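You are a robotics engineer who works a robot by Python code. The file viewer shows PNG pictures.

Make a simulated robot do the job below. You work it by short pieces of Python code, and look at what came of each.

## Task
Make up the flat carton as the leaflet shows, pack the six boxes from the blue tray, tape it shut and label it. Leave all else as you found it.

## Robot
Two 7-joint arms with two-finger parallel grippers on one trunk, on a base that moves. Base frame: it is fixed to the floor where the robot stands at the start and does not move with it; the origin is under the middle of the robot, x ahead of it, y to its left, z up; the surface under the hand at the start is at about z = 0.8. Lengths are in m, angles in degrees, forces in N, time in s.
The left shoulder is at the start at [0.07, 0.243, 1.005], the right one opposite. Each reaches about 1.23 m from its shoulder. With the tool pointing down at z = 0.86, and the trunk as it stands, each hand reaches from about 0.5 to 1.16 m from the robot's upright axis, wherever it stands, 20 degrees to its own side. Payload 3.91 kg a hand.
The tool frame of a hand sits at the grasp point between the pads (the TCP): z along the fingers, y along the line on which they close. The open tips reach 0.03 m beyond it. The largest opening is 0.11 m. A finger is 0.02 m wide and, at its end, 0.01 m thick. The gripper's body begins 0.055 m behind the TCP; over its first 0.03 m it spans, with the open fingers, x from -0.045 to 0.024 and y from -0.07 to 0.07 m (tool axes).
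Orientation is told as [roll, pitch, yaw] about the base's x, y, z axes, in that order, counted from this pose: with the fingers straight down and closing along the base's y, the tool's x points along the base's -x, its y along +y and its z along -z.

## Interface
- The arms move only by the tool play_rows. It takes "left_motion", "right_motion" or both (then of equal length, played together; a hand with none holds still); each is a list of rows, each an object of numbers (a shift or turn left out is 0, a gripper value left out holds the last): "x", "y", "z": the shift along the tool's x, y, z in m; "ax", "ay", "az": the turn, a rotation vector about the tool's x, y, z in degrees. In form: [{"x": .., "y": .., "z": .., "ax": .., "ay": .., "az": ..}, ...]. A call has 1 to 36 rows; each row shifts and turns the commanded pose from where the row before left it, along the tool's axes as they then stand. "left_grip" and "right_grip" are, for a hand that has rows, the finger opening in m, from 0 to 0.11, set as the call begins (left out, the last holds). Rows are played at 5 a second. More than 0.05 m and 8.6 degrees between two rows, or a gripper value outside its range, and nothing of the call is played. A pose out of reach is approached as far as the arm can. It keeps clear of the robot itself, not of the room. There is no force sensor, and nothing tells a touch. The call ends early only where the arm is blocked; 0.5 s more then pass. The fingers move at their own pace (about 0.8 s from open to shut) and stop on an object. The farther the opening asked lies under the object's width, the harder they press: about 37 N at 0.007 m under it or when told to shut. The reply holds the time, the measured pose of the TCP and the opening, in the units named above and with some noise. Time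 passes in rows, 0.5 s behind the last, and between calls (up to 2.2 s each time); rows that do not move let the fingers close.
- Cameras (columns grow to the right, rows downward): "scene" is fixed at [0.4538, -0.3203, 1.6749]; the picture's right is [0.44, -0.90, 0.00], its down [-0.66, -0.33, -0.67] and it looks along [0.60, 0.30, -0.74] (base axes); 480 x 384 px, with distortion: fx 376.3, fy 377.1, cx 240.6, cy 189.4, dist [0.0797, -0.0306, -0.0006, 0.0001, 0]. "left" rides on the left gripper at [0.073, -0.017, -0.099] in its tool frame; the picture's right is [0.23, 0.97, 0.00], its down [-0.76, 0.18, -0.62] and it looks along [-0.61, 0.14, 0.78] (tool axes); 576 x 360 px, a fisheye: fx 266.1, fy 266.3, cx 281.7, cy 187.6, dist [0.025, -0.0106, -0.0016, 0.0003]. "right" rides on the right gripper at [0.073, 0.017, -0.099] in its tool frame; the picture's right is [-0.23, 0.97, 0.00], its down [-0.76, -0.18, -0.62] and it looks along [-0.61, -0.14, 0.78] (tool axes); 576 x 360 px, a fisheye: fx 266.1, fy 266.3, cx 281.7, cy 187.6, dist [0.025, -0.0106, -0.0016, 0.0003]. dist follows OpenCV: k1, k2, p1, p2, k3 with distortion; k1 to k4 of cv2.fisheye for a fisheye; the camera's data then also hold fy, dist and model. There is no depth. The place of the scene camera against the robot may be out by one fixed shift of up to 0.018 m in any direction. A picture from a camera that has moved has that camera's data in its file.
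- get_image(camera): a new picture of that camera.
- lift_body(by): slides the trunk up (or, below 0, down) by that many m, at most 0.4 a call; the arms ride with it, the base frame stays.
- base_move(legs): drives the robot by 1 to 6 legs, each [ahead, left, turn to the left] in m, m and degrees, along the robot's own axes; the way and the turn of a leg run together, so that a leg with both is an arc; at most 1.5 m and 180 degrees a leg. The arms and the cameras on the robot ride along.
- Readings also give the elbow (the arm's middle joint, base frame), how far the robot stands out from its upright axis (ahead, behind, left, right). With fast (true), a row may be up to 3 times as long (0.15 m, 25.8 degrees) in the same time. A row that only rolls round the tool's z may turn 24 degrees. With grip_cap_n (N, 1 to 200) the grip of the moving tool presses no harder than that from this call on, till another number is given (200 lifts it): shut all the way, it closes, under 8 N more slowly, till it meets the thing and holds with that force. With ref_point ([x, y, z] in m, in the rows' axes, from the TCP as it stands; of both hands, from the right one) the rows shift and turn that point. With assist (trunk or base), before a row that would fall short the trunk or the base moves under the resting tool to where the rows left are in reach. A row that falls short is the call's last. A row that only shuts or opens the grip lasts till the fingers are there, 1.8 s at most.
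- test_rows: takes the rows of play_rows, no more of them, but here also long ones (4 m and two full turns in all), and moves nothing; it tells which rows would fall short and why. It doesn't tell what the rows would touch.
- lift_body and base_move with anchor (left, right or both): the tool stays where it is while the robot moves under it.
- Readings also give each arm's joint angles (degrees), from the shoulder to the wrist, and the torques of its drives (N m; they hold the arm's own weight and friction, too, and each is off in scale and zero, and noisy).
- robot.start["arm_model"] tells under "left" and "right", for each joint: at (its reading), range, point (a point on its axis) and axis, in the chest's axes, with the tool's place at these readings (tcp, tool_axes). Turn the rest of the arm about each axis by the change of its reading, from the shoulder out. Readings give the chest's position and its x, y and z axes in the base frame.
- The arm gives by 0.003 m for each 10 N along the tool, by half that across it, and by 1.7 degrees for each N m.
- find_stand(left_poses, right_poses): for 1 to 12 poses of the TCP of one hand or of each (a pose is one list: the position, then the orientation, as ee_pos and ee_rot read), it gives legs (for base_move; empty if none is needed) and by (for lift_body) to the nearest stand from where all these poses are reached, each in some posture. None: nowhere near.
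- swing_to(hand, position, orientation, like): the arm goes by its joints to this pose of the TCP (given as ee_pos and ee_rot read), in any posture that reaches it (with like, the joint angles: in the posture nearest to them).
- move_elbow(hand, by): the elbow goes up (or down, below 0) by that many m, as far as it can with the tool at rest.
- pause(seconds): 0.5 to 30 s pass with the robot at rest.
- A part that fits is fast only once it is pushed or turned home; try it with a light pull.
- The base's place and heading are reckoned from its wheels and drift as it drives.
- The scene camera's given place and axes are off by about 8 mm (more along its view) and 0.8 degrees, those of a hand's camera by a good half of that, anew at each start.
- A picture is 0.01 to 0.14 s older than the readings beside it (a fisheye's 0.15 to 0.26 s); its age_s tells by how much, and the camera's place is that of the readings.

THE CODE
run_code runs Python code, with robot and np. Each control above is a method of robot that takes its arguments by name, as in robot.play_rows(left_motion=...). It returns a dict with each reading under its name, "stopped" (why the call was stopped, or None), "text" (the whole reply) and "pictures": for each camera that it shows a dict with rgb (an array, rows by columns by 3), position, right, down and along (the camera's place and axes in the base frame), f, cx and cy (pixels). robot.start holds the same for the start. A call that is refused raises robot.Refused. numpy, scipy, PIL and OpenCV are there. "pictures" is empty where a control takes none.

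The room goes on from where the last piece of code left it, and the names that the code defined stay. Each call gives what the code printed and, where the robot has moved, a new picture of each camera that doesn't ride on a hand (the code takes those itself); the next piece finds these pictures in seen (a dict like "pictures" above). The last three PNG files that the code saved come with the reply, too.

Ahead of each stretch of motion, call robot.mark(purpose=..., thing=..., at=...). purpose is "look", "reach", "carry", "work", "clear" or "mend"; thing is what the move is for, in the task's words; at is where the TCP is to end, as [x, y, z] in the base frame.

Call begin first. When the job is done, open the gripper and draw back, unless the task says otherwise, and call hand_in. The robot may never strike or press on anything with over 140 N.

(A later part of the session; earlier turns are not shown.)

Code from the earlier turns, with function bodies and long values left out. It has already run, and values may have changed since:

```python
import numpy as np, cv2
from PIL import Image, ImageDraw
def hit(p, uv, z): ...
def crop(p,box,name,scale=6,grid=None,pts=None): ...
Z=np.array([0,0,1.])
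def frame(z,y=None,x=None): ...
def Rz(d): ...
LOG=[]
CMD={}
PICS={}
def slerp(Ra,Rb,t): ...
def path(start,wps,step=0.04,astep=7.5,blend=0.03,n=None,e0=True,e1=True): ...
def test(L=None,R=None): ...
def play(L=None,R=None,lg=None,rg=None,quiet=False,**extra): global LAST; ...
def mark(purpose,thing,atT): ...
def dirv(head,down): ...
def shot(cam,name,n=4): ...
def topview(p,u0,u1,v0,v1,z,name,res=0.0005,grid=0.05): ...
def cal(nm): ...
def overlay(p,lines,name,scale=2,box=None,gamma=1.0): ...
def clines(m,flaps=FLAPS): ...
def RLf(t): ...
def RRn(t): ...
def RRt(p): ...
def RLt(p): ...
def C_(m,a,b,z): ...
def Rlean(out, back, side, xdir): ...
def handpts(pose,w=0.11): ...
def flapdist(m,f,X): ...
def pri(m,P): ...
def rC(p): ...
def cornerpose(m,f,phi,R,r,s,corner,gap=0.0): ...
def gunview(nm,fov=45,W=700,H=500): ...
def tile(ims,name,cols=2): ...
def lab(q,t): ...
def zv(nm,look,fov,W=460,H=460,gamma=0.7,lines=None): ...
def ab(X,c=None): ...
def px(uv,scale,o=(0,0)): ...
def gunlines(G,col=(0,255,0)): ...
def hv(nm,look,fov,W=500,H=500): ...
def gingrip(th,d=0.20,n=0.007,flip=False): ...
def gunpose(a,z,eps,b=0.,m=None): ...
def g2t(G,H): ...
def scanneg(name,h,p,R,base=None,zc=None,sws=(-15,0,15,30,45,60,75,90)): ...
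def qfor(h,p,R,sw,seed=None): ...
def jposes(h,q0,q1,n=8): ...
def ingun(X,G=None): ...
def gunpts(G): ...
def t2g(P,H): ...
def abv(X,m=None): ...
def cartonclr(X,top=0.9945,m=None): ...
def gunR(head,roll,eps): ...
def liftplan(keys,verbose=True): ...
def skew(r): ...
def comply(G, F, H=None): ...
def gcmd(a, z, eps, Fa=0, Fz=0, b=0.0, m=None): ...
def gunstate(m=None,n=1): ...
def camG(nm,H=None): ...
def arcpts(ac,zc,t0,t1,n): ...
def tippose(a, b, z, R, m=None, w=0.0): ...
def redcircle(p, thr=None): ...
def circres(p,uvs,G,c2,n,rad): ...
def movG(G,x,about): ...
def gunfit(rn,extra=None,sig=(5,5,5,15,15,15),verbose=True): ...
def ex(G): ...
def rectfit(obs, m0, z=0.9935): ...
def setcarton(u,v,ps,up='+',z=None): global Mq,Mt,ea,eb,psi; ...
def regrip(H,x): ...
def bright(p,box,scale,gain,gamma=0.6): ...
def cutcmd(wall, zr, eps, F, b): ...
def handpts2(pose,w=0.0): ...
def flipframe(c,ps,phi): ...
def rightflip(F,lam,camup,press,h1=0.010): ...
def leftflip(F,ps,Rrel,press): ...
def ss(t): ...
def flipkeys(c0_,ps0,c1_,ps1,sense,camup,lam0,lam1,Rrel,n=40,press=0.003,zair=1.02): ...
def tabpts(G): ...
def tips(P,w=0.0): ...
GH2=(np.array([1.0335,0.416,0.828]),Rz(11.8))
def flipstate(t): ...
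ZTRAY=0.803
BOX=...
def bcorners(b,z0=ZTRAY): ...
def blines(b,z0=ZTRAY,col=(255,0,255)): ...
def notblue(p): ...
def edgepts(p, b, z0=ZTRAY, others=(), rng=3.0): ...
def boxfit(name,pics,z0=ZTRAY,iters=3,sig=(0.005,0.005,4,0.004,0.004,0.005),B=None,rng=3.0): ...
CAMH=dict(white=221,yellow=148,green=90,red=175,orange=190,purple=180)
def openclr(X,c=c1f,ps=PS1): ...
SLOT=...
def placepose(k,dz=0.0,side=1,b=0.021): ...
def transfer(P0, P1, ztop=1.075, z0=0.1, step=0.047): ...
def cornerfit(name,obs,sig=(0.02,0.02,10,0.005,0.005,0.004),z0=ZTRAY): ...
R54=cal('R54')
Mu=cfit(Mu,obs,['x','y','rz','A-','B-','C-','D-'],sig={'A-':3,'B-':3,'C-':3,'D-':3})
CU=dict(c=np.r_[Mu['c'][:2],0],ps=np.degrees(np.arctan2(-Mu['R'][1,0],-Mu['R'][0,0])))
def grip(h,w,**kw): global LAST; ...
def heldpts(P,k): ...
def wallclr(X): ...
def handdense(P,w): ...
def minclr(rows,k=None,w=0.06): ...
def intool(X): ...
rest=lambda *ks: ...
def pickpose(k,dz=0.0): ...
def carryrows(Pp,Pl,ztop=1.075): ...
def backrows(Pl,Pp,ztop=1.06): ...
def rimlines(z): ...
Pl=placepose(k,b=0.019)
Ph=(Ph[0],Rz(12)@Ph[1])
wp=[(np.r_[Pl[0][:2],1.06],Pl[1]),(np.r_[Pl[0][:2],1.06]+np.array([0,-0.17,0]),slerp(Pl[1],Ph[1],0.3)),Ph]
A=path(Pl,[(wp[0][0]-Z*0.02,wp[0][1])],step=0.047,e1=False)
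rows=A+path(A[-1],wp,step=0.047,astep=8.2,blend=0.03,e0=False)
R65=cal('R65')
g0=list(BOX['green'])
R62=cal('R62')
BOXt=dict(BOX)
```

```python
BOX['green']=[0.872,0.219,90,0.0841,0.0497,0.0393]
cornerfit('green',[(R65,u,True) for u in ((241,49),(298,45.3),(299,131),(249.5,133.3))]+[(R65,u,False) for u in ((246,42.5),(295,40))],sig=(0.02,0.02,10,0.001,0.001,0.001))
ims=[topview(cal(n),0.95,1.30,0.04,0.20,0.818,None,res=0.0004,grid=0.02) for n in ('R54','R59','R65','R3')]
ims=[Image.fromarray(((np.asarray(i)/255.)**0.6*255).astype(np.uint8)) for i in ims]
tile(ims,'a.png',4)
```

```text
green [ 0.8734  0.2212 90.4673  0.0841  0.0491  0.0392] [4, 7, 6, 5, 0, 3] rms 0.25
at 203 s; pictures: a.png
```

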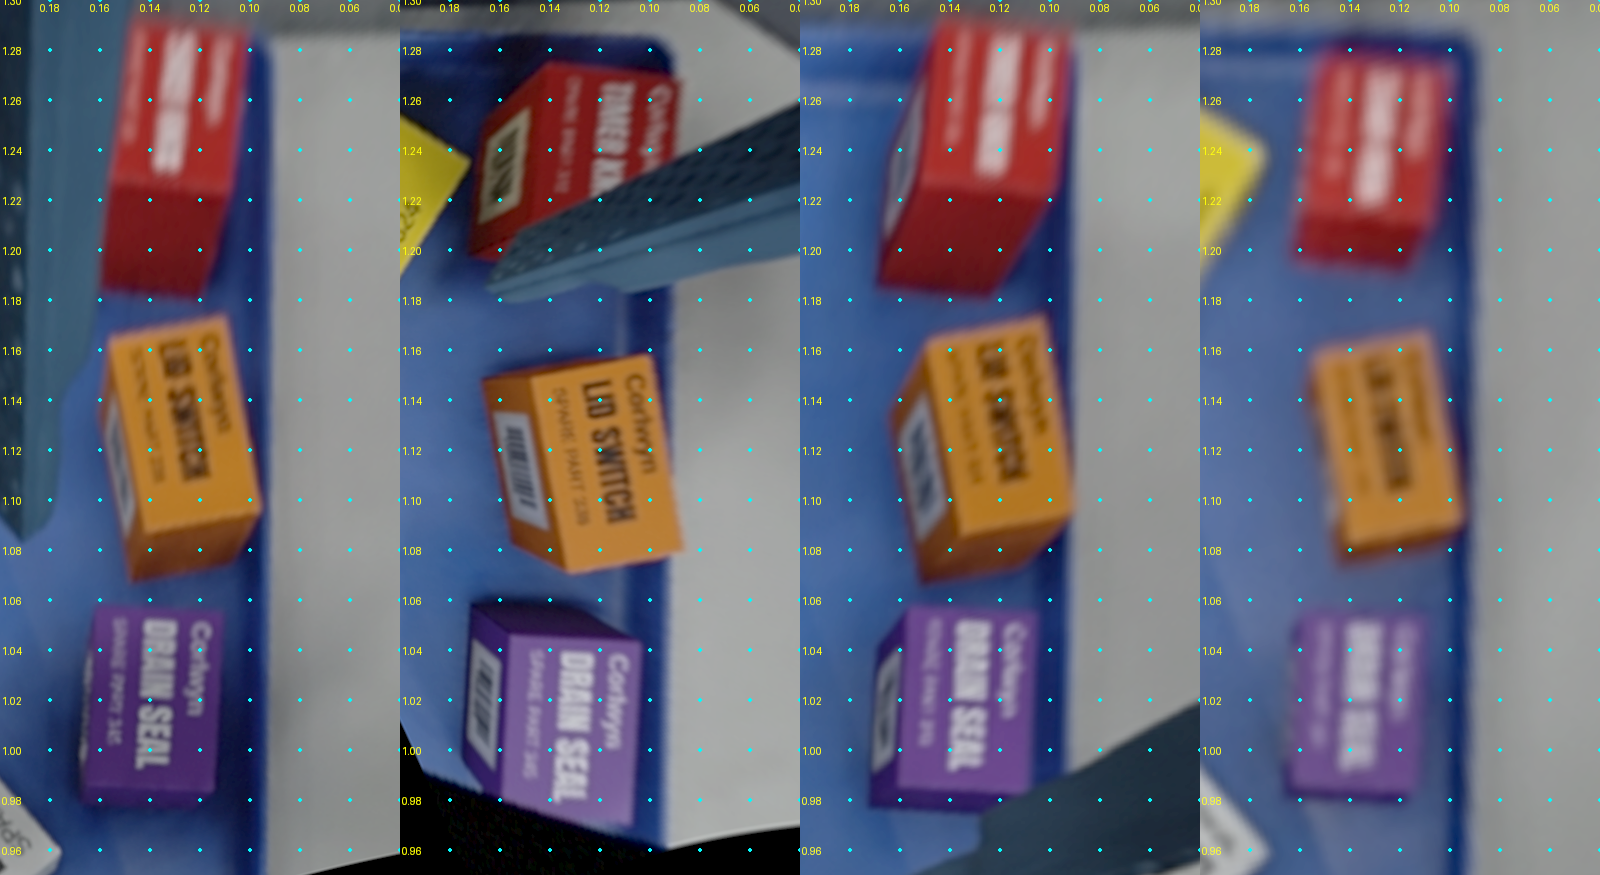

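```python
CAMH.update(green=180,red=265,orange=280,purple=180); LEN={'green','red','orange'}
def pickpose(k,dz=0.0):
    b=BOX[k]; h0=b[2]+(90 if k in LEN else 0); h=h0+180*round((CAMH[k]-h0)/180)
    return np.array([b[0],b[1],ZTRAY+0.0345+dz]),frame(-Z,x=dirv(h,0))
def placepose(k,dz=0.0,b=0.019):
    e1=dirv(CU['ps'],0); e2=np.cross(Z,e1); a,zb=SLOT[k]
    return CU['c']+e1*a-e2*b+Z*(zb+0.0345+dz),frame(-Z,x=-e1 if k in LEN else e2)
def heldpts(P,k):
    b=BOX[k]; l,w=(b[4],b[3]) if k in LEN else (b[3],b[4])
    return np.array([[sx*l/2,sy*w/2,z] for sx in (-1,0,1) for sy in (-1,1) for z in (0.0345,0.0345-b[5])])@P[1].T+P[0]
SLOT.update(green=(0.007,0.8048),red=(0.065,0.8375),orange=(0.007,0.8442),purple=(-0.065,0.8318))
k='green'; Pp=pickpose(k); Pp=(Pp[0]+[-0.001,0.0005,0],Pp[1])
rows=path(CMD['right'],[(Pp[0]+Z*0.055,Pp[1]),Pp],step=0.03,astep=8.3,blend=0.0)
test(R=rows)
mark('mend','green box',Pp[0]); play(R=rows,rg=0.101)
shot('right','R66'); r=grip('right',0.0,grip_cap_n=28); shot('right','R67')
overlay(cal('R67'),rest('green'),'r.png',scale=2,gamma=0.7)
Pl=placepose(k,b=0.015); rows=carryrows(Pp,Pl,1.07); minclr(rows,k,0.084); test(R=rows)
```

```text
predict right n 13 ikerr 0.0001 margin 13 (j7) {'shelf': np.float64(0.708), 'table': np.float64(0.177), 'wall': np.float64(0.388)} q_end [ 44.  59. -82. 105.  57. -67.  84.] sw 93
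every row is in reach
t 206.1 stopped: None
  right p [0.8733 0.222  0.8385] z [ 0. -0. -1.] w 0.1019  err [0.8 0.3 1. ] mm [-0.1 -0.2  0. ] deg
     q [ 43.3  59.5 -80.9 106.7  56.5 -67.3  84.4] sw 93 elbow [ 0.79 -0.23  1.24] tau [22.67, 25.15, 14.64, 6.28, 0.03, 0.04, 0.01]
right width 0.0847 t None
clear: carton 0.016 gun 0.105 leaflet 0.155 wall 0.368
predict right n 20 ikerr 0.0002 margin 25 (j6) {'shelf': np.float64(0.307), 'table': np.float64(0.179), 'wall': np.float64(0.35)} q_end [ 57.  14. -84.  65.  62. -75.  51.] sw 75
every row is in reach
at 207 s; pictures: scene, r.png
```

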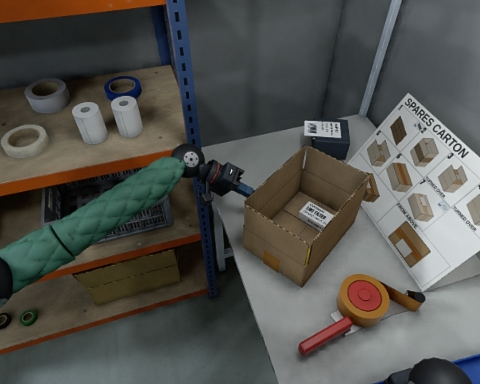

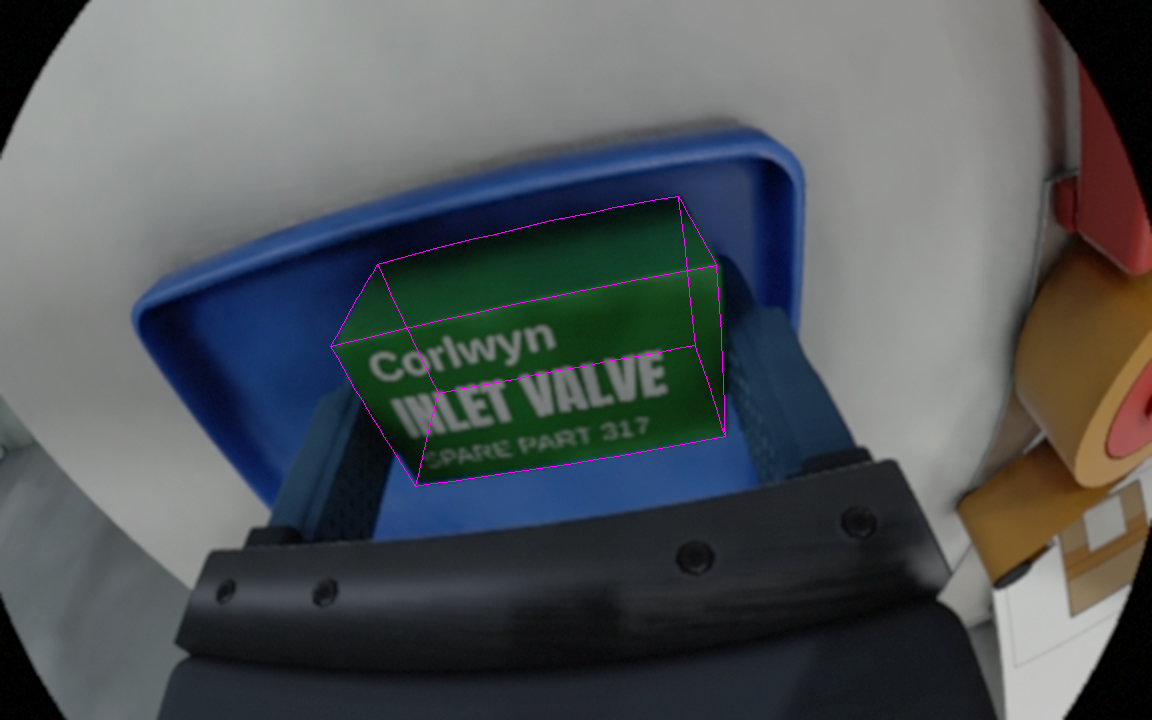

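```python
def carry(k,Pp,Pl,w,release,ztop=1.07):
    rows=carryrows(Pp,Pl,ztop); mark('carry',k+' box',Pl[0])
    r=play(R=rows[:2],quiet=True); print('after lift',r['right_gripper_width'])
    assert abs(r['right_gripper_width']-w)<0.003
    r=play(R=rows[2:]); assert abs(r['right_gripper_width']-w)<0.003
carry(k,Pp,Pl,0.0847,0.093)
shot('right','R68'); overlay(cal('R68'),[],'r.png',scale=2,gamma=0.6)
```

```text
after lift 0.0847
t 211.9 stopped: None
  right p [0.874  0.6713 0.8427] z [ 0.  0. -1.] w 0.0847  err [1.4 1.  3.4] mm [ 0.3 -0.  -0.2] deg
     q [ 57.7  14.8 -84.4  66.8  61.6 -74.6  51.9] sw 75 elbow [0.81 0.19 1.18] tau [35.25, 2.56, 12.48, 4.31, 0.09, -0.1, 0.08]
at 212 s; pictures: scene, r.png
```

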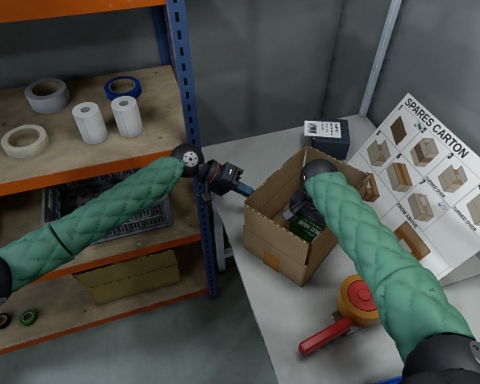

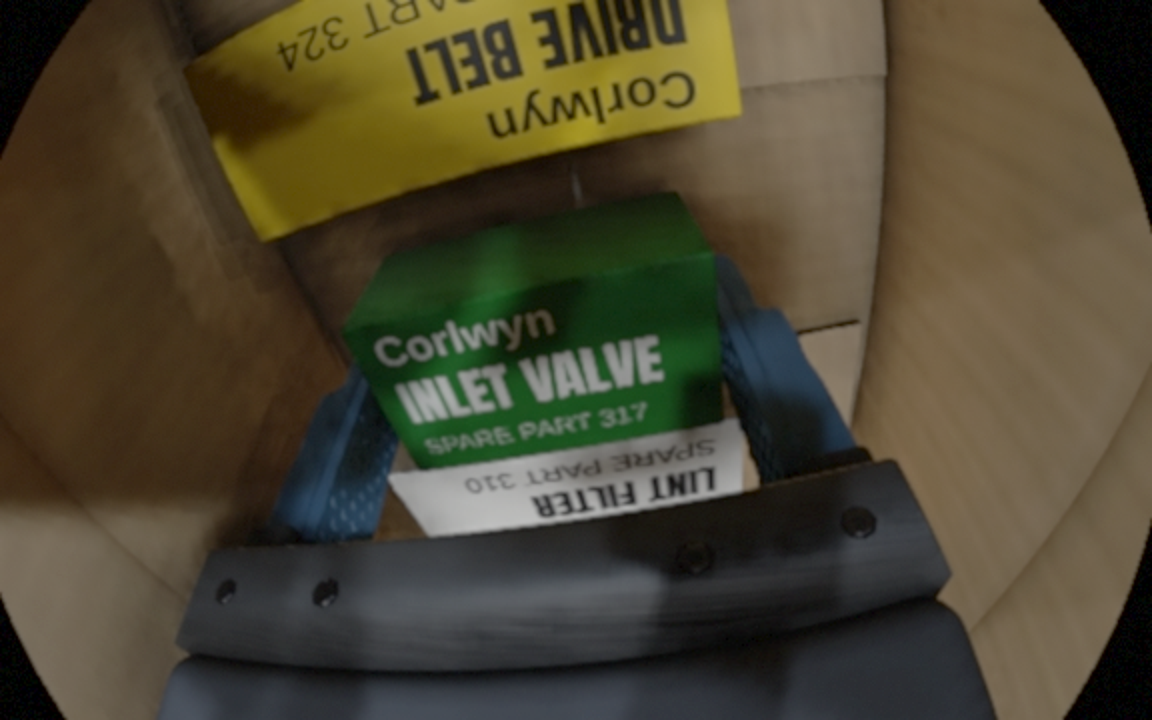

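```python
print([hit(cal('R59'),px(u,2),0.80).round(3) for u in ((1080,70),(850,270),(510,522))],[hit(R65,px(u,2),0.80).round(3) for u in ((1003,445),(1040,365),(1128,160))])
grip('right',0.095,grip_cap_n=200)
k='red'; Pp=pickpose(k); Ph=pickpose(k,0.065); rows=backrows(Pl,Ph); minclr(rows,None,0.095); test(R=rows)
```

```text
[array([1.304, 0.473, 0.8  ]), array([1.308, 0.307, 0.8  ]), array([1.317, 0.067, 0.8  ])] [array([ 1.329, -0.036,  0.8  ]), array([1.314, 0.069, 0.8  ]), array([1.326, 0.274, 0.8  ])]
right width 0.0949 t None
clear: carton 0.015 gun 0.114 leaflet 0.115 wall 0.020
predict right n 22 ikerr 0.0002 margin 26 (j6) {'shelf': np.float64(0.307), 'table': np.float64(0.2), 'wall': np.float64(0.031)} q_end [ 59.  52. -80.  60.  81. -68. -44.] sw 94
every row is in reach
at 213 s; pictures: scene
```

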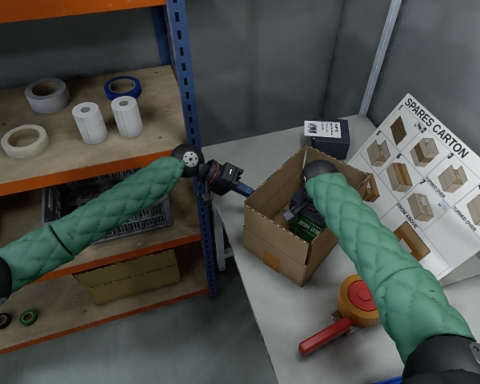

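```python
mark('reach','red box',Pp[0]); play(R=rows)
shot('right','R69',6); shot('scene','S69',8)
overlay(cal('R69'),rest('red','orange','purple'),'r.png',scale=2,gamma=0.7)
overlay(cal('S69'),clines(Mu,['A-','B-','C-','D-']),'s.png',scale=5,box=(215,110,405,300),gamma=0.6)
```

```text
t 218.8 stopped: None
  right p [1.2281 0.1322 0.9041] z [ 0.  0. -1.] w 0.0949  err [-0.4 -1.8  1.6] mm [ 0.1 -0.2 -0.3] deg
     q [ 58.8  53.6 -79.3  62.8  79.9 -68.  -42.1] sw 94 elbow [ 0.85 -0.16  1.29] tau [31.19, 22.74, 15.85, 1.04, -0.01, 0.31, 0.16]
at 219 s; pictures: scene, r.png, s.png
```

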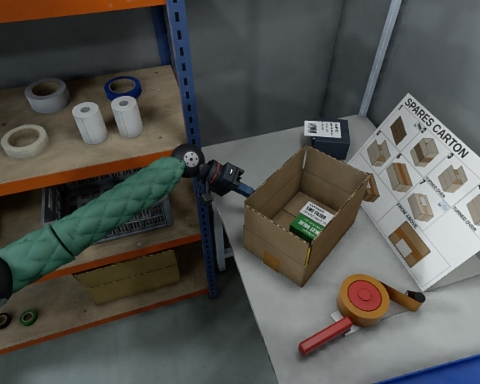

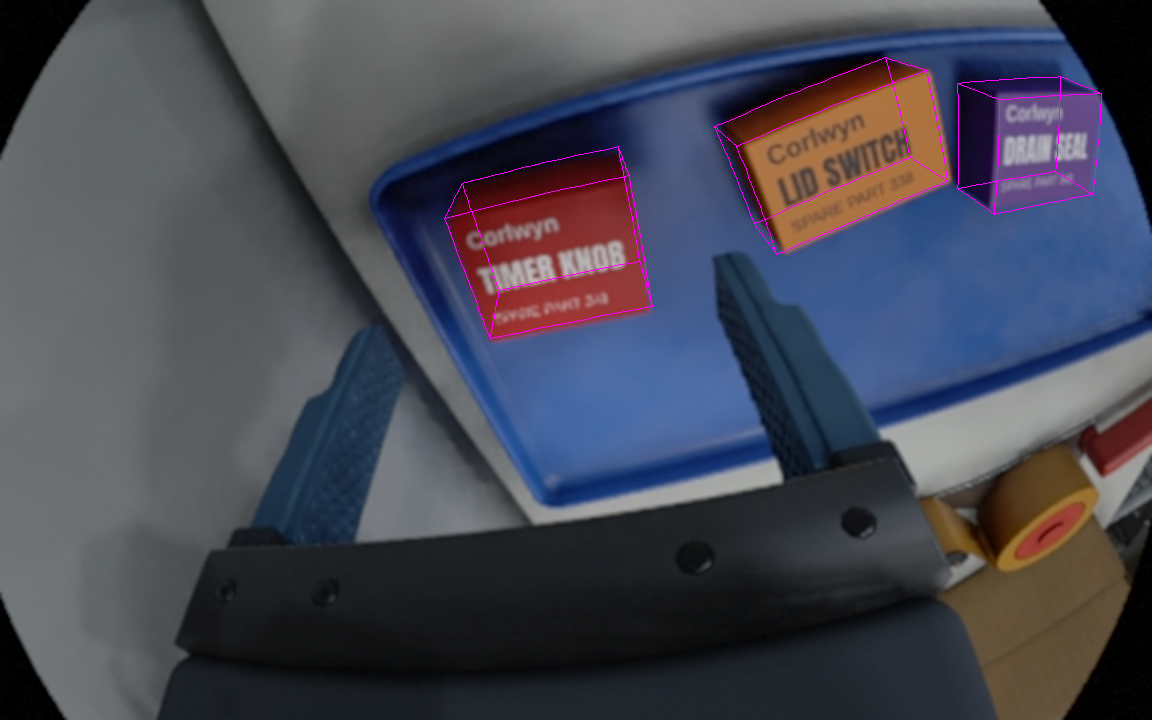

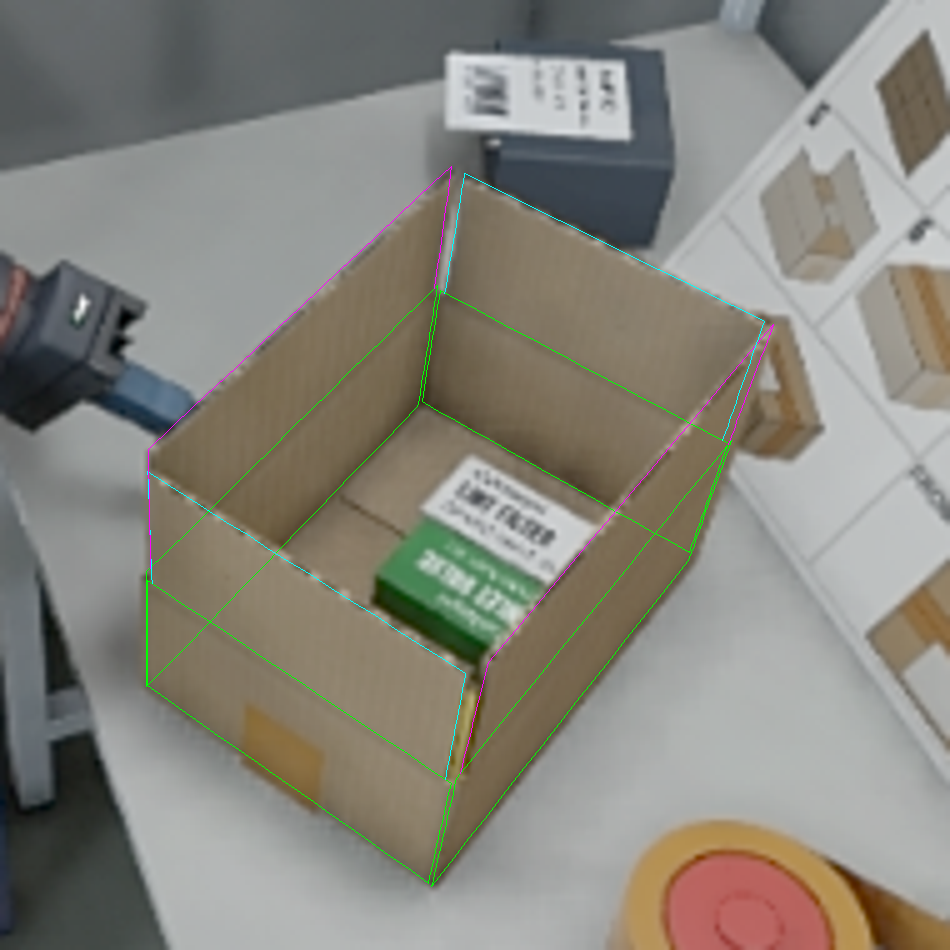

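```python
R69=cal('R69'); print('rim',[hit(R69,px(u,2),0.818).round(4) for u in ((425,275),(413,278))])
Pp=(Pp[0]+[-0.0007,0.0005,0.001],Pp[1])
play(R=path(CMD['right'],[Pp],step=0.025),rg=0.071)
r=grip('right',0.0); w=r['right_gripper_width']; assert 0.055<w<0.064
shot('right','R70')
Pl=placepose(k,0.001,b=0.018); rows=carryrows(Pp,Pl,1.07); minclr(rows,k,0.06); test(R=rows)
mark('carry','red box',Pl[0]); r=play(R=rows); assert abs(r['right_gripper_width']-w)<0.003
shot('right','R71')
tile([overlay(cal(n),[],None,scale=2,box=(100,40,450,290),gamma=0.6) for n in ('R70','R71')],'r.png',2)
```

```text
rim [array([1.2806, 0.1315, 0.818 ]), array([1.2857, 0.1309, 0.818 ])]
t 220.2 stopped: None
  right p [1.229  0.1347 0.8392] z [ 0.  0. -1.] w 0.0707  err [1.2 0.2 0.7] mm [ 0.2 -0.1  0.2] deg
     q [ 56.4  49.4 -80.5  55.5  80.9 -63.8 -45.7] sw 95 elbow [ 0.85 -0.12  1.26] tau [30.01, 22.36, 13.92, 1.03, -0.07, 0.03, 0.06]
right width 0.0581 t None
clear: carton 0.013 gun 0.136 leaflet 0.076 wall 0.021
predict right n 23 ikerr 0.0002 margin 27 (j6) {'shelf': np.float64(0.319), 'table': np.float64(0.199), 'wall': np.float64(0.032)} q_end [ 61.  10. -84.  56.  65. -75.  45.] sw 76
every row is in reach
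t 226.9 stopped: None
  right p [0.9243 0.6998 0.8757] z [ 0.  0. -1.] w 0.0581  err [ 2.6 -1.4  2.7] mm [ 0.1 -0.2 -0. ] deg
     q [ 61.2  11.9 -83.6  59.   65.  -75.4  46.3] sw 76 elbow [0.81 0.22 1.21] tau [37.99, -1.92, 14.0, 4.64, -0.07, 0.05, -0.02]
at 227 s; pictures: scene, r.png
```

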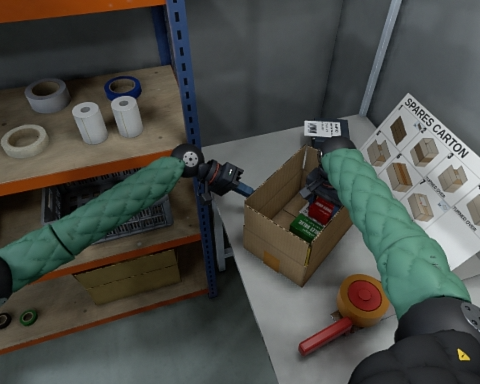

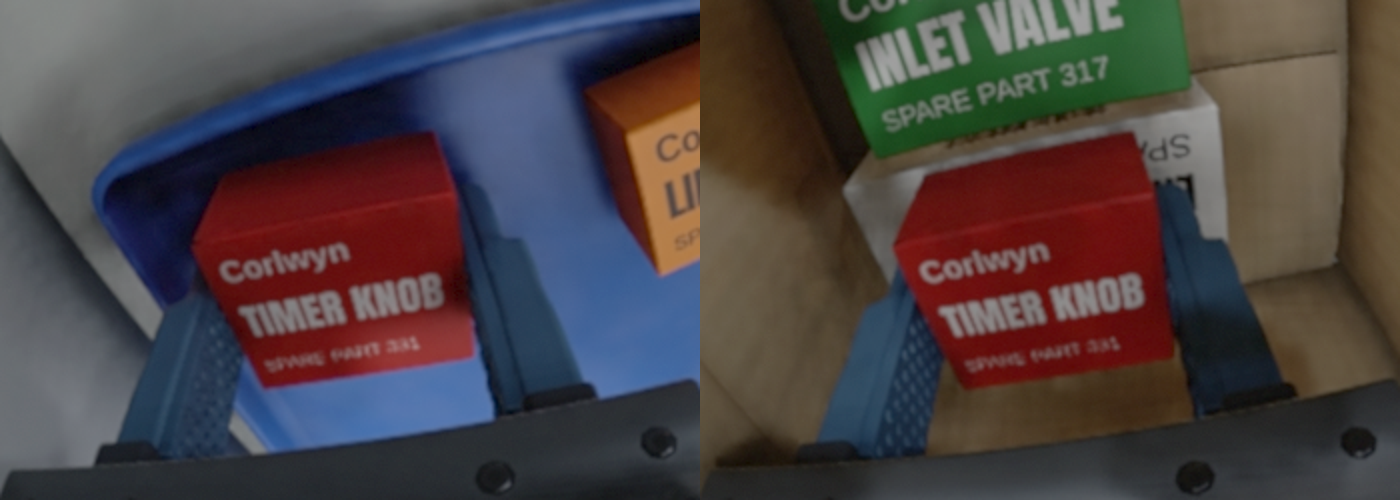

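```python
cornerfit('orange',[(R69,px(u,2),True) for u in ((743,146),(932,72),(952,183),(782,254))]+[(R69,px(u,2),False) for u in ((718,127),(888,58))]+[(R54,f_(u),True) for f_ in [lambda uv:px(uv,4,(100,10))] for u in ((81,511),(232,543),(232,758),(97,728))],sig=(0.02,0.02,10,0.002,0.002,0.002))
grip('right',0.091)
k='orange'; Pp=pickpose(k,0.001); Pp=(Pp[0]+[-0.0007,0.0005,0],Pp[1]); rows=backrows(Pl,Pp); minclr(rows,None,0.091); test(R=rows)
mark('reach','orange box',Pp[0]); play(R=rows)
shot('right','R72'); shot('scene','S72',8)
overlay(cal('R72'),rest('orange','purple'),'r.png',scale=2,gamma=0.7)
overlay(cal('S72'),clines(Mu,['A-','B-','C-','D-']),'s.png',scale=5,box=(215,110,405,300),gamma=0.6)
```

```text
orange [ 1.1167  0.1297 10.367   0.0758  0.0441  0.0291] [7, 6, 5, 4, 3, 2, 6, 5, 4, 7] rms 0.38
right width 0.0911 t None
clear: carton 0.013 gun 0.132 leaflet 0.117 wall 0.134
predict right n 22 ikerr 0.0002 margin 28 (j6) {'shelf': np.float64(0.319), 'table': np.float64(0.178), 'wall': np.float64(0.144)} q_end [ 54.  58. -86.  76.  77. -60. -47.] sw 101
every row is in reach
t 233.1 stopped: None
  right p [1.1167 0.133  0.8412] z [ 0.  0. -1.] w 0.0911  err [0.7 2.8 2.7] mm [ 0.1 -0.1  0.1] deg
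     q [ 54.8  58.7 -85.3  77.8  76.2 -61.  -45.8] sw 100 elbow [ 0.83 -0.2   1.29] tau [26.51, 25.96, 14.57, 3.43, -0.25, -0.09, 0.12]
at 233 s; pictures: scene, r.png, s.png
```

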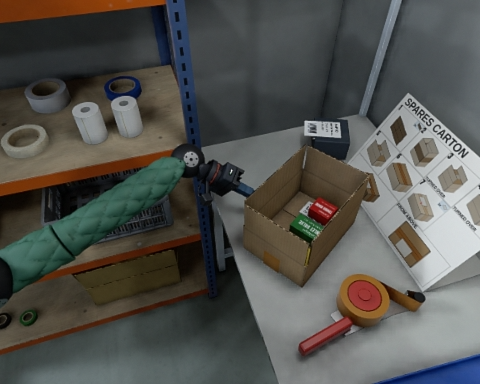

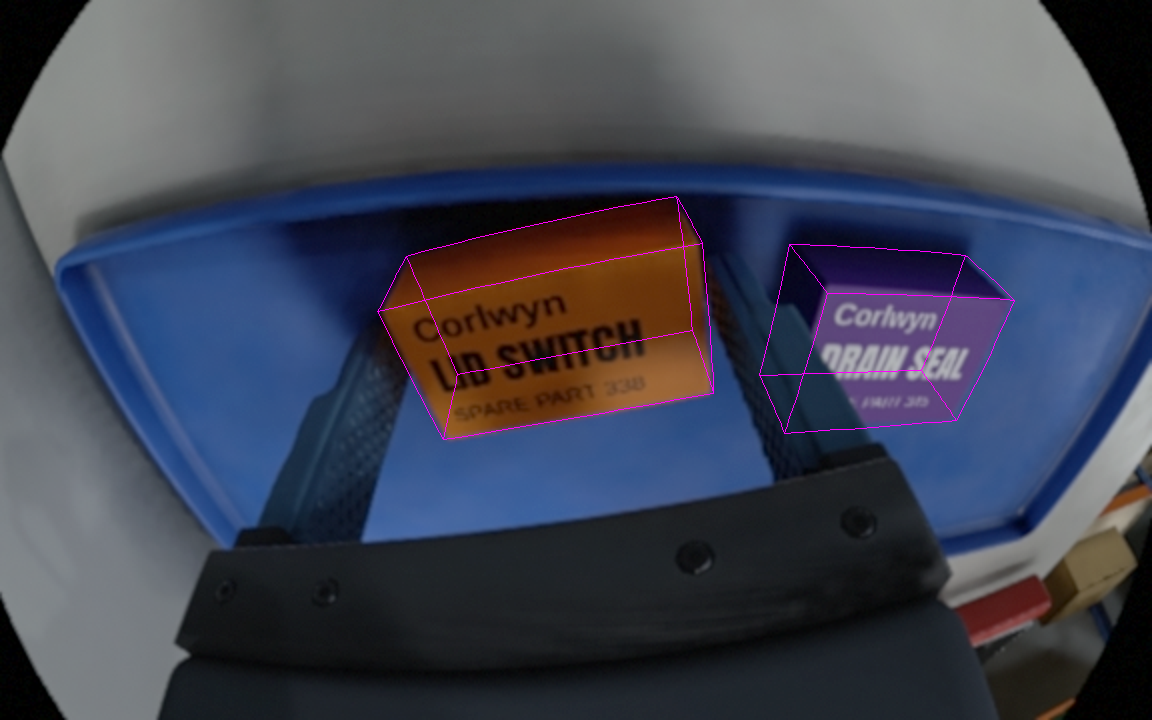

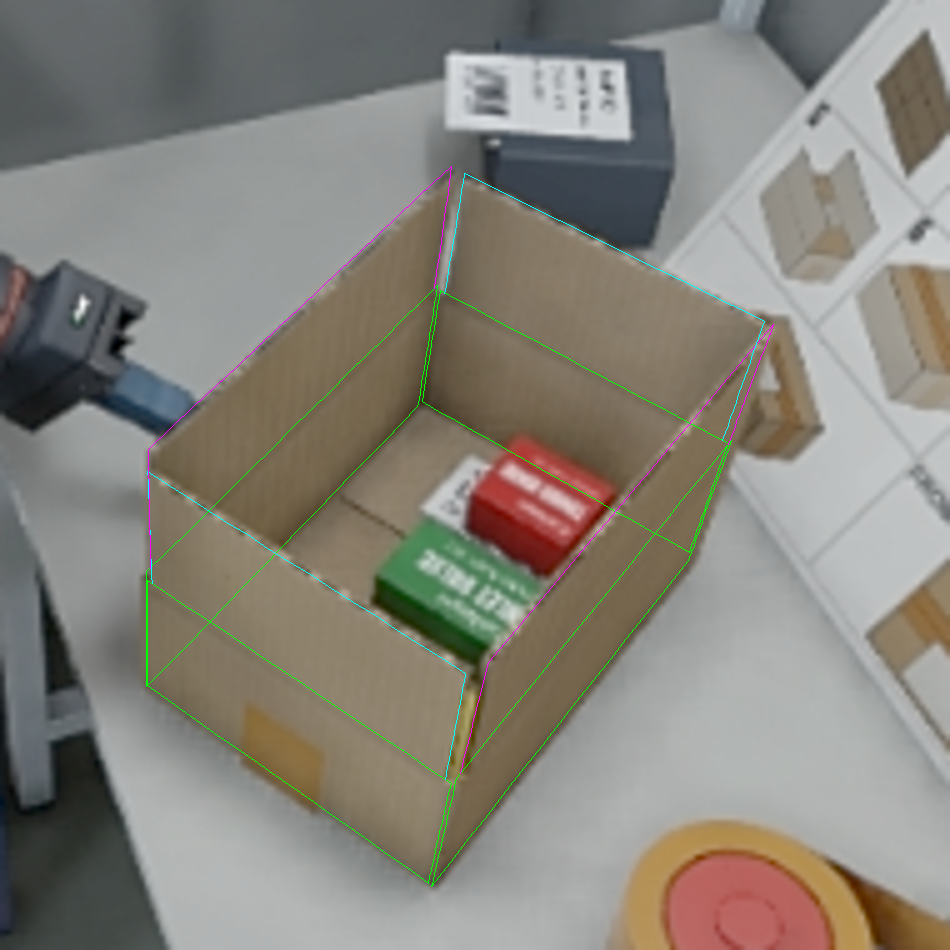

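```python
r=grip('right',0.0); w=r['right_gripper_width']; assert 0.070<w<0.079
Pl=placepose(k,0.0015,b=0.015); Pl=(Pl[0]-dirv(CU['ps'],0)*0.001,Pl[1]); rows=carryrows(Pp,Pl,1.07); minclr(rows,k,0.076); test(R=rows)
mark('carry','orange box',Pl[0]); r=play(R=rows); assert abs(r['right_gripper_width']-w)<0.003
shot('right','R73'); grip('right',0.085)
k='purple'; Pp=pickpose(k,0.001); Ph=pickpose(k,0.06); Ph=(Ph[0]+[0,0.002,0],Ph[1]); rows=backrows(Pl,Ph); minclr(rows,None,0.085); test(R=rows)
mark('reach','purple box',Pp[0]); play(R=rows)
shot('right','R74',6); shot('scene','S74',8)
overlay(cal('R74'),rest('purple')+[([[0.9,0.096,0.818],[1.15,0.096,0.818]],(255,255,0))],'r.png',scale=3,box=(100,0,450,260),gamma=0.7)
overlay(cal('S74'),clines(Mu,['A-','B-','C-','D-']),'s.png',scale=5,box=(215,110,405,300),gamma=0.6)
```

```text
right width 0.0742 t None
clear: carton 0.016 gun 0.122 leaflet 0.143 wall 0.134
predict right n 22 ikerr 0.0001 margin 26 (j6) {'shelf': np.float64(0.307), 'table': np.float64(0.199), 'wall': np.float64(0.144)} q_end [ 59.  15. -84.  69.  63. -77.  53.] sw 76
every row is in reach
t 239.6 stopped: None
  right p [0.8734 0.6682 0.8821] z [-0. -0. -1.] w 0.0742  err [ 1.6 -1.5  1.9] mm [-0.1  0.  -0.1] deg
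     q [ 59.6  16.5 -83.9  71.3  62.6 -77.9  53.7] sw 75 elbow [0.82 0.18 1.2 ] tau [37.82, 0.26, 15.42, 6.27, 0.05, 0.05, 0.32]
right width 0.0849 t None
clear: carton 0.016 gun 0.119 leaflet 0.176 wall 0.244
predict right n 19 ikerr 0.0002 margin 26 (j6) {'shelf': np.float64(0.307), 'table': np.float64(0.237), 'wall': np.float64(0.244)} q_end [ 48.  65. -77.  96.  69. -67.  66.] sw 96
every row is in reach
t 245.4 stopped: None
  right p [1.0157 0.142  0.9002] z [ 0.  0. -1.] w 0.0849  err [0.1 0.2 2.7] mm [ 0.2 -0.1 -0. ] deg
     q [ 48.9  65.7 -78.   97.3  69.  -66.5  67.6] sw 96 elbow [ 0.8  -0.26  1.3 ] tau [22.58, 29.72, 15.23, 3.99, -0.05, -0.02, 0.13]
at 245 s; pictures: scene, r.png, s.png
```

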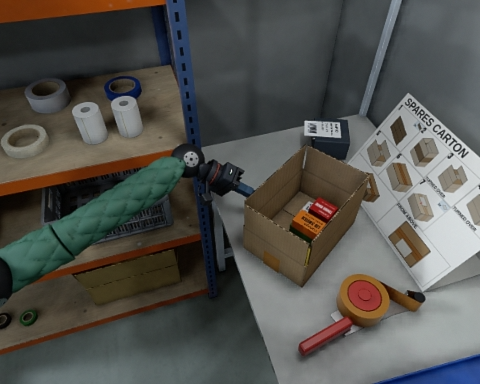

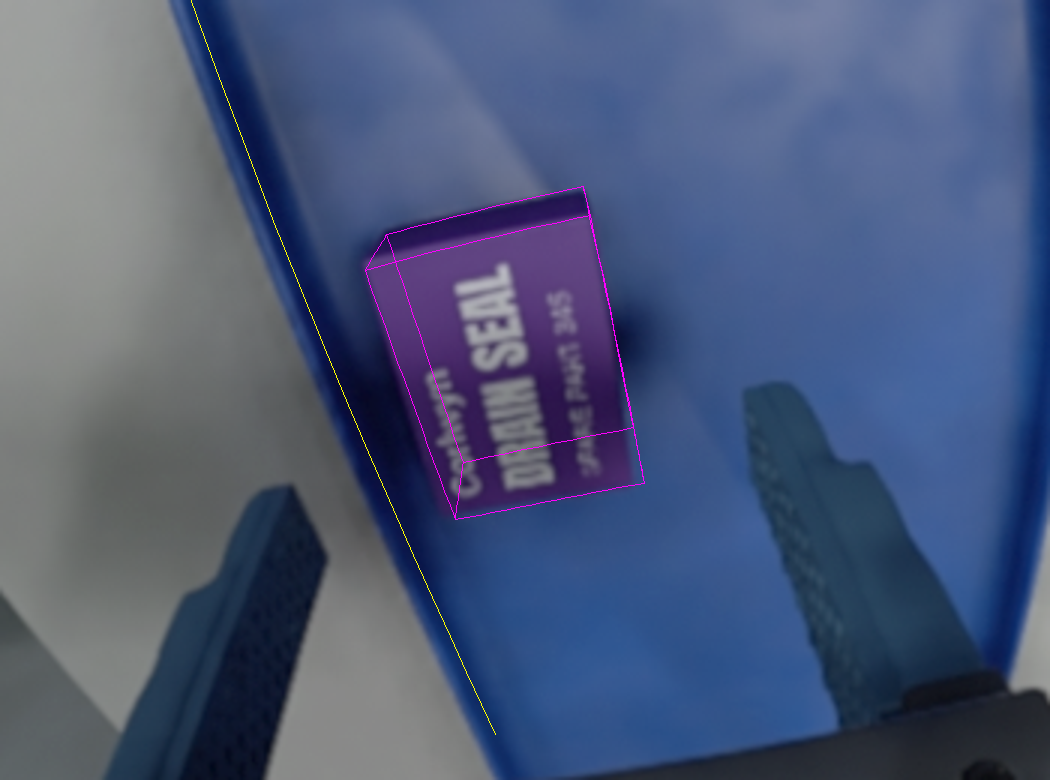

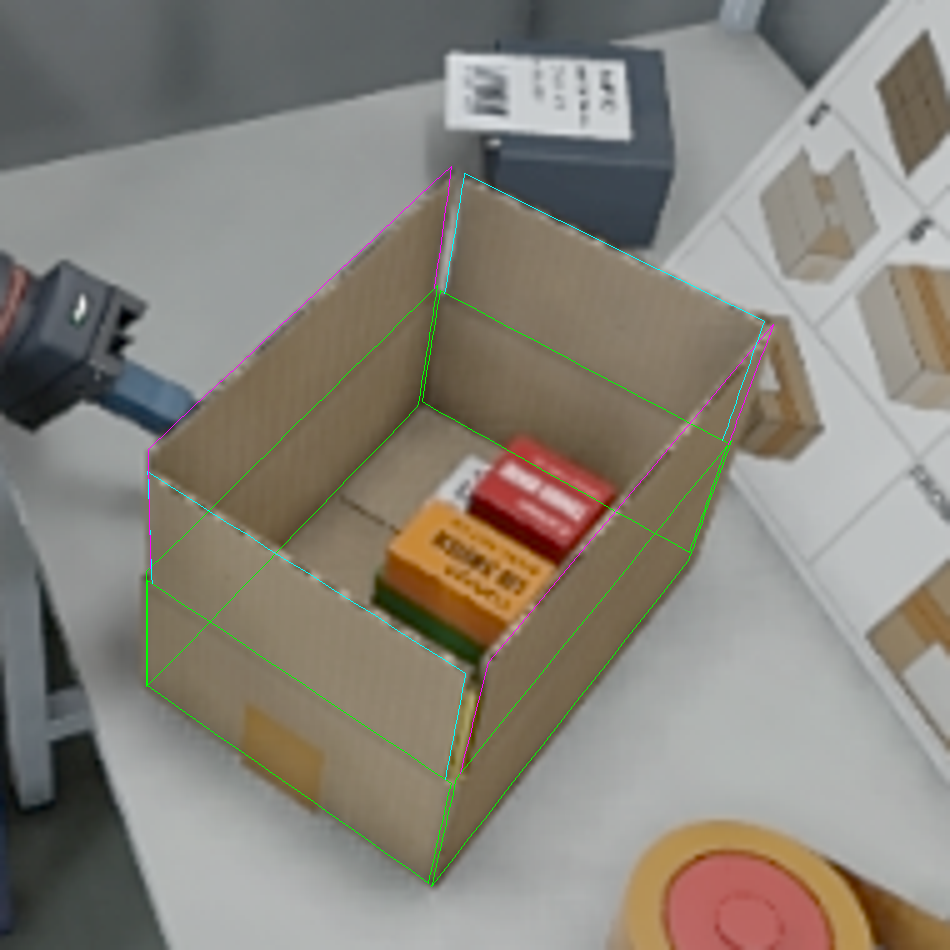

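```python
Pp=(np.array([1.0135,0.1405,Pp[0][2]]),Pp[1])
play(R=path(CMD['right'],[Pp],step=0.022),rg=0.060)
r=grip('right',0.0); w=r['right_gripper_width']; assert 0.044<w<0.052
shot('right','R75')
Pl=placepose(k,0.0015,b=0.019); rows=carryrows(Pp,Pl,1.07); minclr(rows,k,0.05); test(R=rows)
mark('carry','purple box',Pl[0]); r=play(R=rows); assert abs(r['right_gripper_width']-w)<0.003
shot('right','R76'); grip('right',0.057); shot('right','R77')
tile([overlay(cal(n),[],None,scale=2,box=(60,0,520,290),gamma=0.6) for n in ('R75','R77')],'r.png',1)
```

```text
t 246.4 stopped: None
  right p [1.0136 0.1395 0.8396] z [ 0.  0. -1.] w 0.0598  err [ 0.1 -1.   1.1] mm [ 0.2 -0.  -0. ] deg
     q [ 45.6  62.8 -78.5  92.5  67.2 -62.7  66.6] sw 98 elbow [ 0.79 -0.25  1.27] tau [22.9, 29.68, 16.07, 4.29, -0.14, 0.09, 0.29]
right width 0.0481 t None
clear: carton 0.006 gun 0.114 leaflet 0.214 wall 0.247
predict right n 22 ikerr 0.0002 margin 19 (j6) {'shelf': np.float64(0.312), 'table': np.float64(0.199), 'wall': np.float64(0.247)} q_end [ 52.  19. -78.  80.  55. -82. 147.] sw 68
every row is in reach
t 253.0 stopped: None
  right p [0.8168 0.6246 0.8702] z [ 0.01  0.   -1.  ] w 0.0475  err [ 0.8 -0.9  2.4] mm [ 0.1 -0.4 -0. ] deg
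     q [ 52.6  20.5 -79.   82.1  55.2 -81.9 148.1] sw 69 elbow [0.81 0.12 1.16] tau [34.09, 3.39, 15.39, 8.27, -0.09, 0.06, 0.04]
right width 0.0565 t None
at 254 s; pictures: scene, r.png
```

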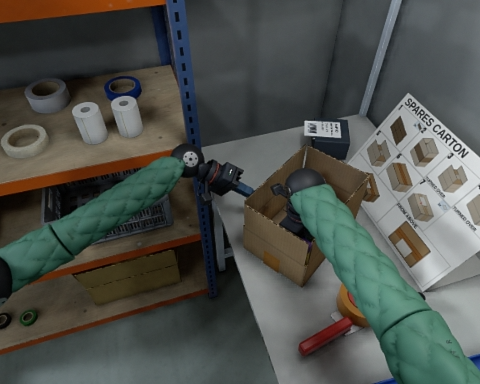

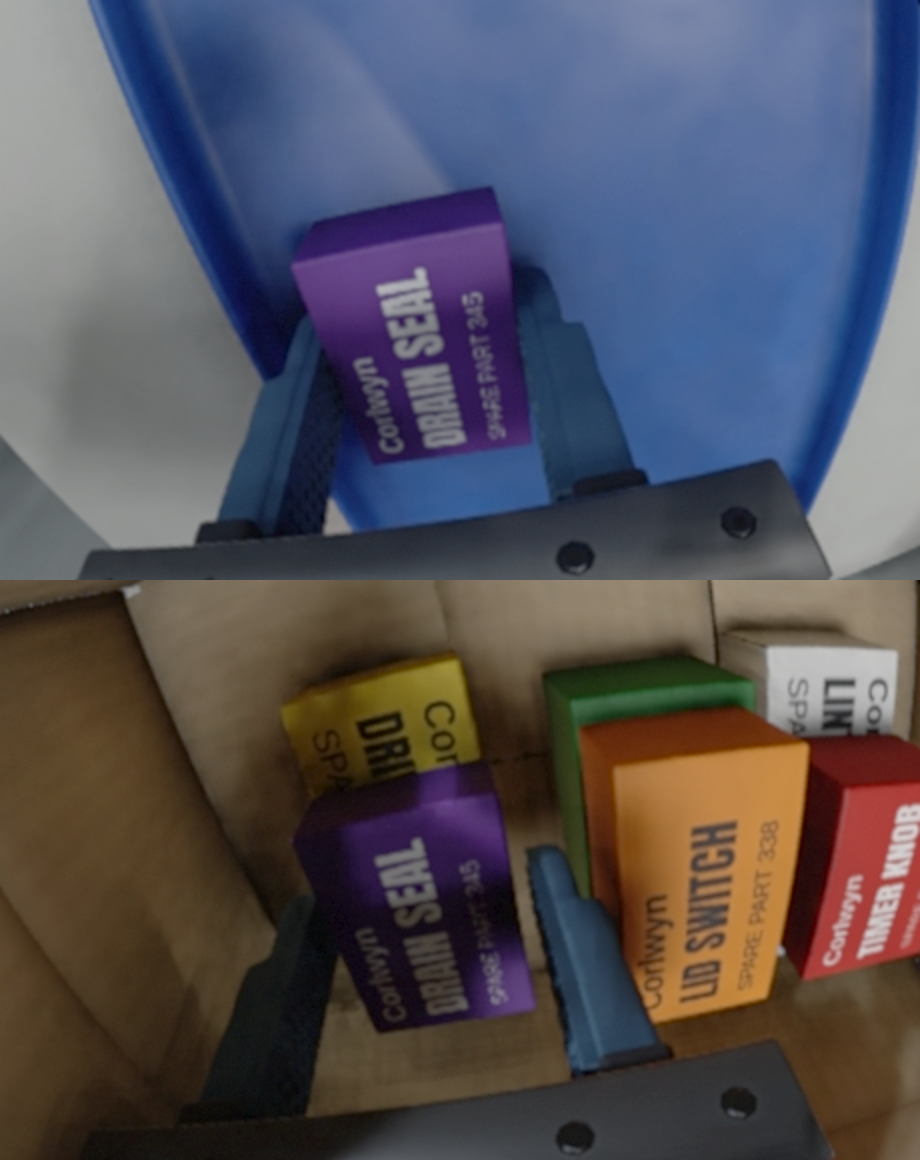

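```python
for nm in ('L22','L23','L24','L25','L26','L27','L28','L29','L30','L31','L32','L33','L34'):
    p=PICS[nm]; s=nm
    for h in ('left','right'):
        P,R=p['poses'][h]; s+=' | %s %s z%s x%s w%.3f'%(h[0],P.round(3),R[:,2].round(2),R[:,0].round(2),p['grip'][h])
    print(s)
ims=[overlay(cal(n),[],None,scale=3,box=(190,70,420,300),gamma=0.7) for n in ('S23','S24','S25','S26','S27','S28','S29','S30','S31','S32','S34') if n in PICS]
ims=[i.resize((460,460)) for i in ims]; tile(ims,'a.png',4)
```

```text
L22 | l [0.728 0.713 1.109] z[ 0.35  0.25 -0.9 ] x[0.76 0.48 0.44] w0.003 | r [0.851 0.579 1.126] z[ 0.41  0.24 -0.88] x[-0.74 -0.48 -0.48] w0.003
L23 | l [0.738 0.715 1.068] z[ 0.31  0.2  -0.93] x[0.79 0.5  0.37] w0.003 | r [0.866 0.586 1.082] z[ 0.35  0.22 -0.91] x[-0.77 -0.48 -0.42] w0.045
L24 | l [0.682 0.641 1.076] z[ 0.3   0.21 -0.93] x[0.78 0.52 0.36] w0.003 | r [0.953 0.678 1.087] z[ 0.34  0.21 -0.92] x[-0.76 -0.51 -0.4 ] w0.003
L25 | l [0.738 0.714 1.068] z[ 0.31  0.19 -0.93] x[0.79 0.5  0.36] w0.003 | r [0.926 0.622 1.08 ] z[ 0.34  0.21 -0.92] x[-0.78 -0.49 -0.4 ] w0.050
L26 | l [0.988 0.758 1.093] z[-0.12 -0.07 -0.99] x[ 0.85  0.51 -0.14] w0.080 | r [0.707 0.59  1.09 ] z[ 0.43  0.26 -0.87] x[-0.74 -0.45 -0.5 ] w0.080
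L27 | l [0.907 0.71  1.01 ] z[-0.18 -0.11 -0.98] x[ 0.84  0.5  -0.21] w0.080 | r [0.791 0.641 1.011] z[ 0.35  0.2  -0.92] x[-0.79 -0.47 -0.4 ] w0.080
L28 | l [0.916 0.715 1.06 ] z[-0.15 -0.1  -0.98] x[ 0.84  0.5  -0.18] w0.080 | r [0.782 0.633 1.057] z[ 0.38  0.22 -0.9 ] x[-0.77 -0.46 -0.44] w0.079
L29 | l [0.906 0.715 1.037] z[-0.16 -0.11 -0.98] x[ 0.82  0.53 -0.19] w0.080 | r [0.793 0.641 1.035] z[ 0.35  0.22 -0.91] x[-0.76 -0.5  -0.42] w0.079
L30 | l [0.829 0.717 1.064] z[ 0. -0. -1.] x[-0.55  0.84 -0.  ] w0.110 | r [0.962 0.586 1.087] z[-0.09  0.38 -0.92] x[-0.86 -0.5  -0.12] w0.000
L31 | l [0.829 0.717 1.003] z[ 0. -0. -1.] x[-0.55  0.84 -0.  ] w0.110 | r [0.912 0.665 1.052] z[-0.22  0.55 -0.8 ] x[-0.87 -0.49 -0.09] w0.000
L32 | l [0.827 0.716 1.062] z[ 0.   -0.01 -1.  ] x[-0.54  0.84 -0.01] w0.110 | r [0.911 0.681 1.021] z[-0.42  0.49 -0.76] x[-0.79 -0.62  0.03] w0.000
L33 | l [0.751 0.74  1.096] z[ 0.34  0.25 -0.91] x[-0.73 -0.54 -0.42] w0.036 | r [0.912 0.681 1.021] z[-0.42  0.49 -0.76] x[-0.79 -0.62  0.03] w0.000
L34 | l [0.808 0.662 1.024] z[ 0.35  0.25 -0.9 ] x[-0.73 -0.53 -0.43] w0.036 | r [0.912 0.681 1.02 ] z[-0.42  0.49 -0.76] x[-0.78 -0.62  0.03] w0.000
at 254 s; pictures: a.png
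```

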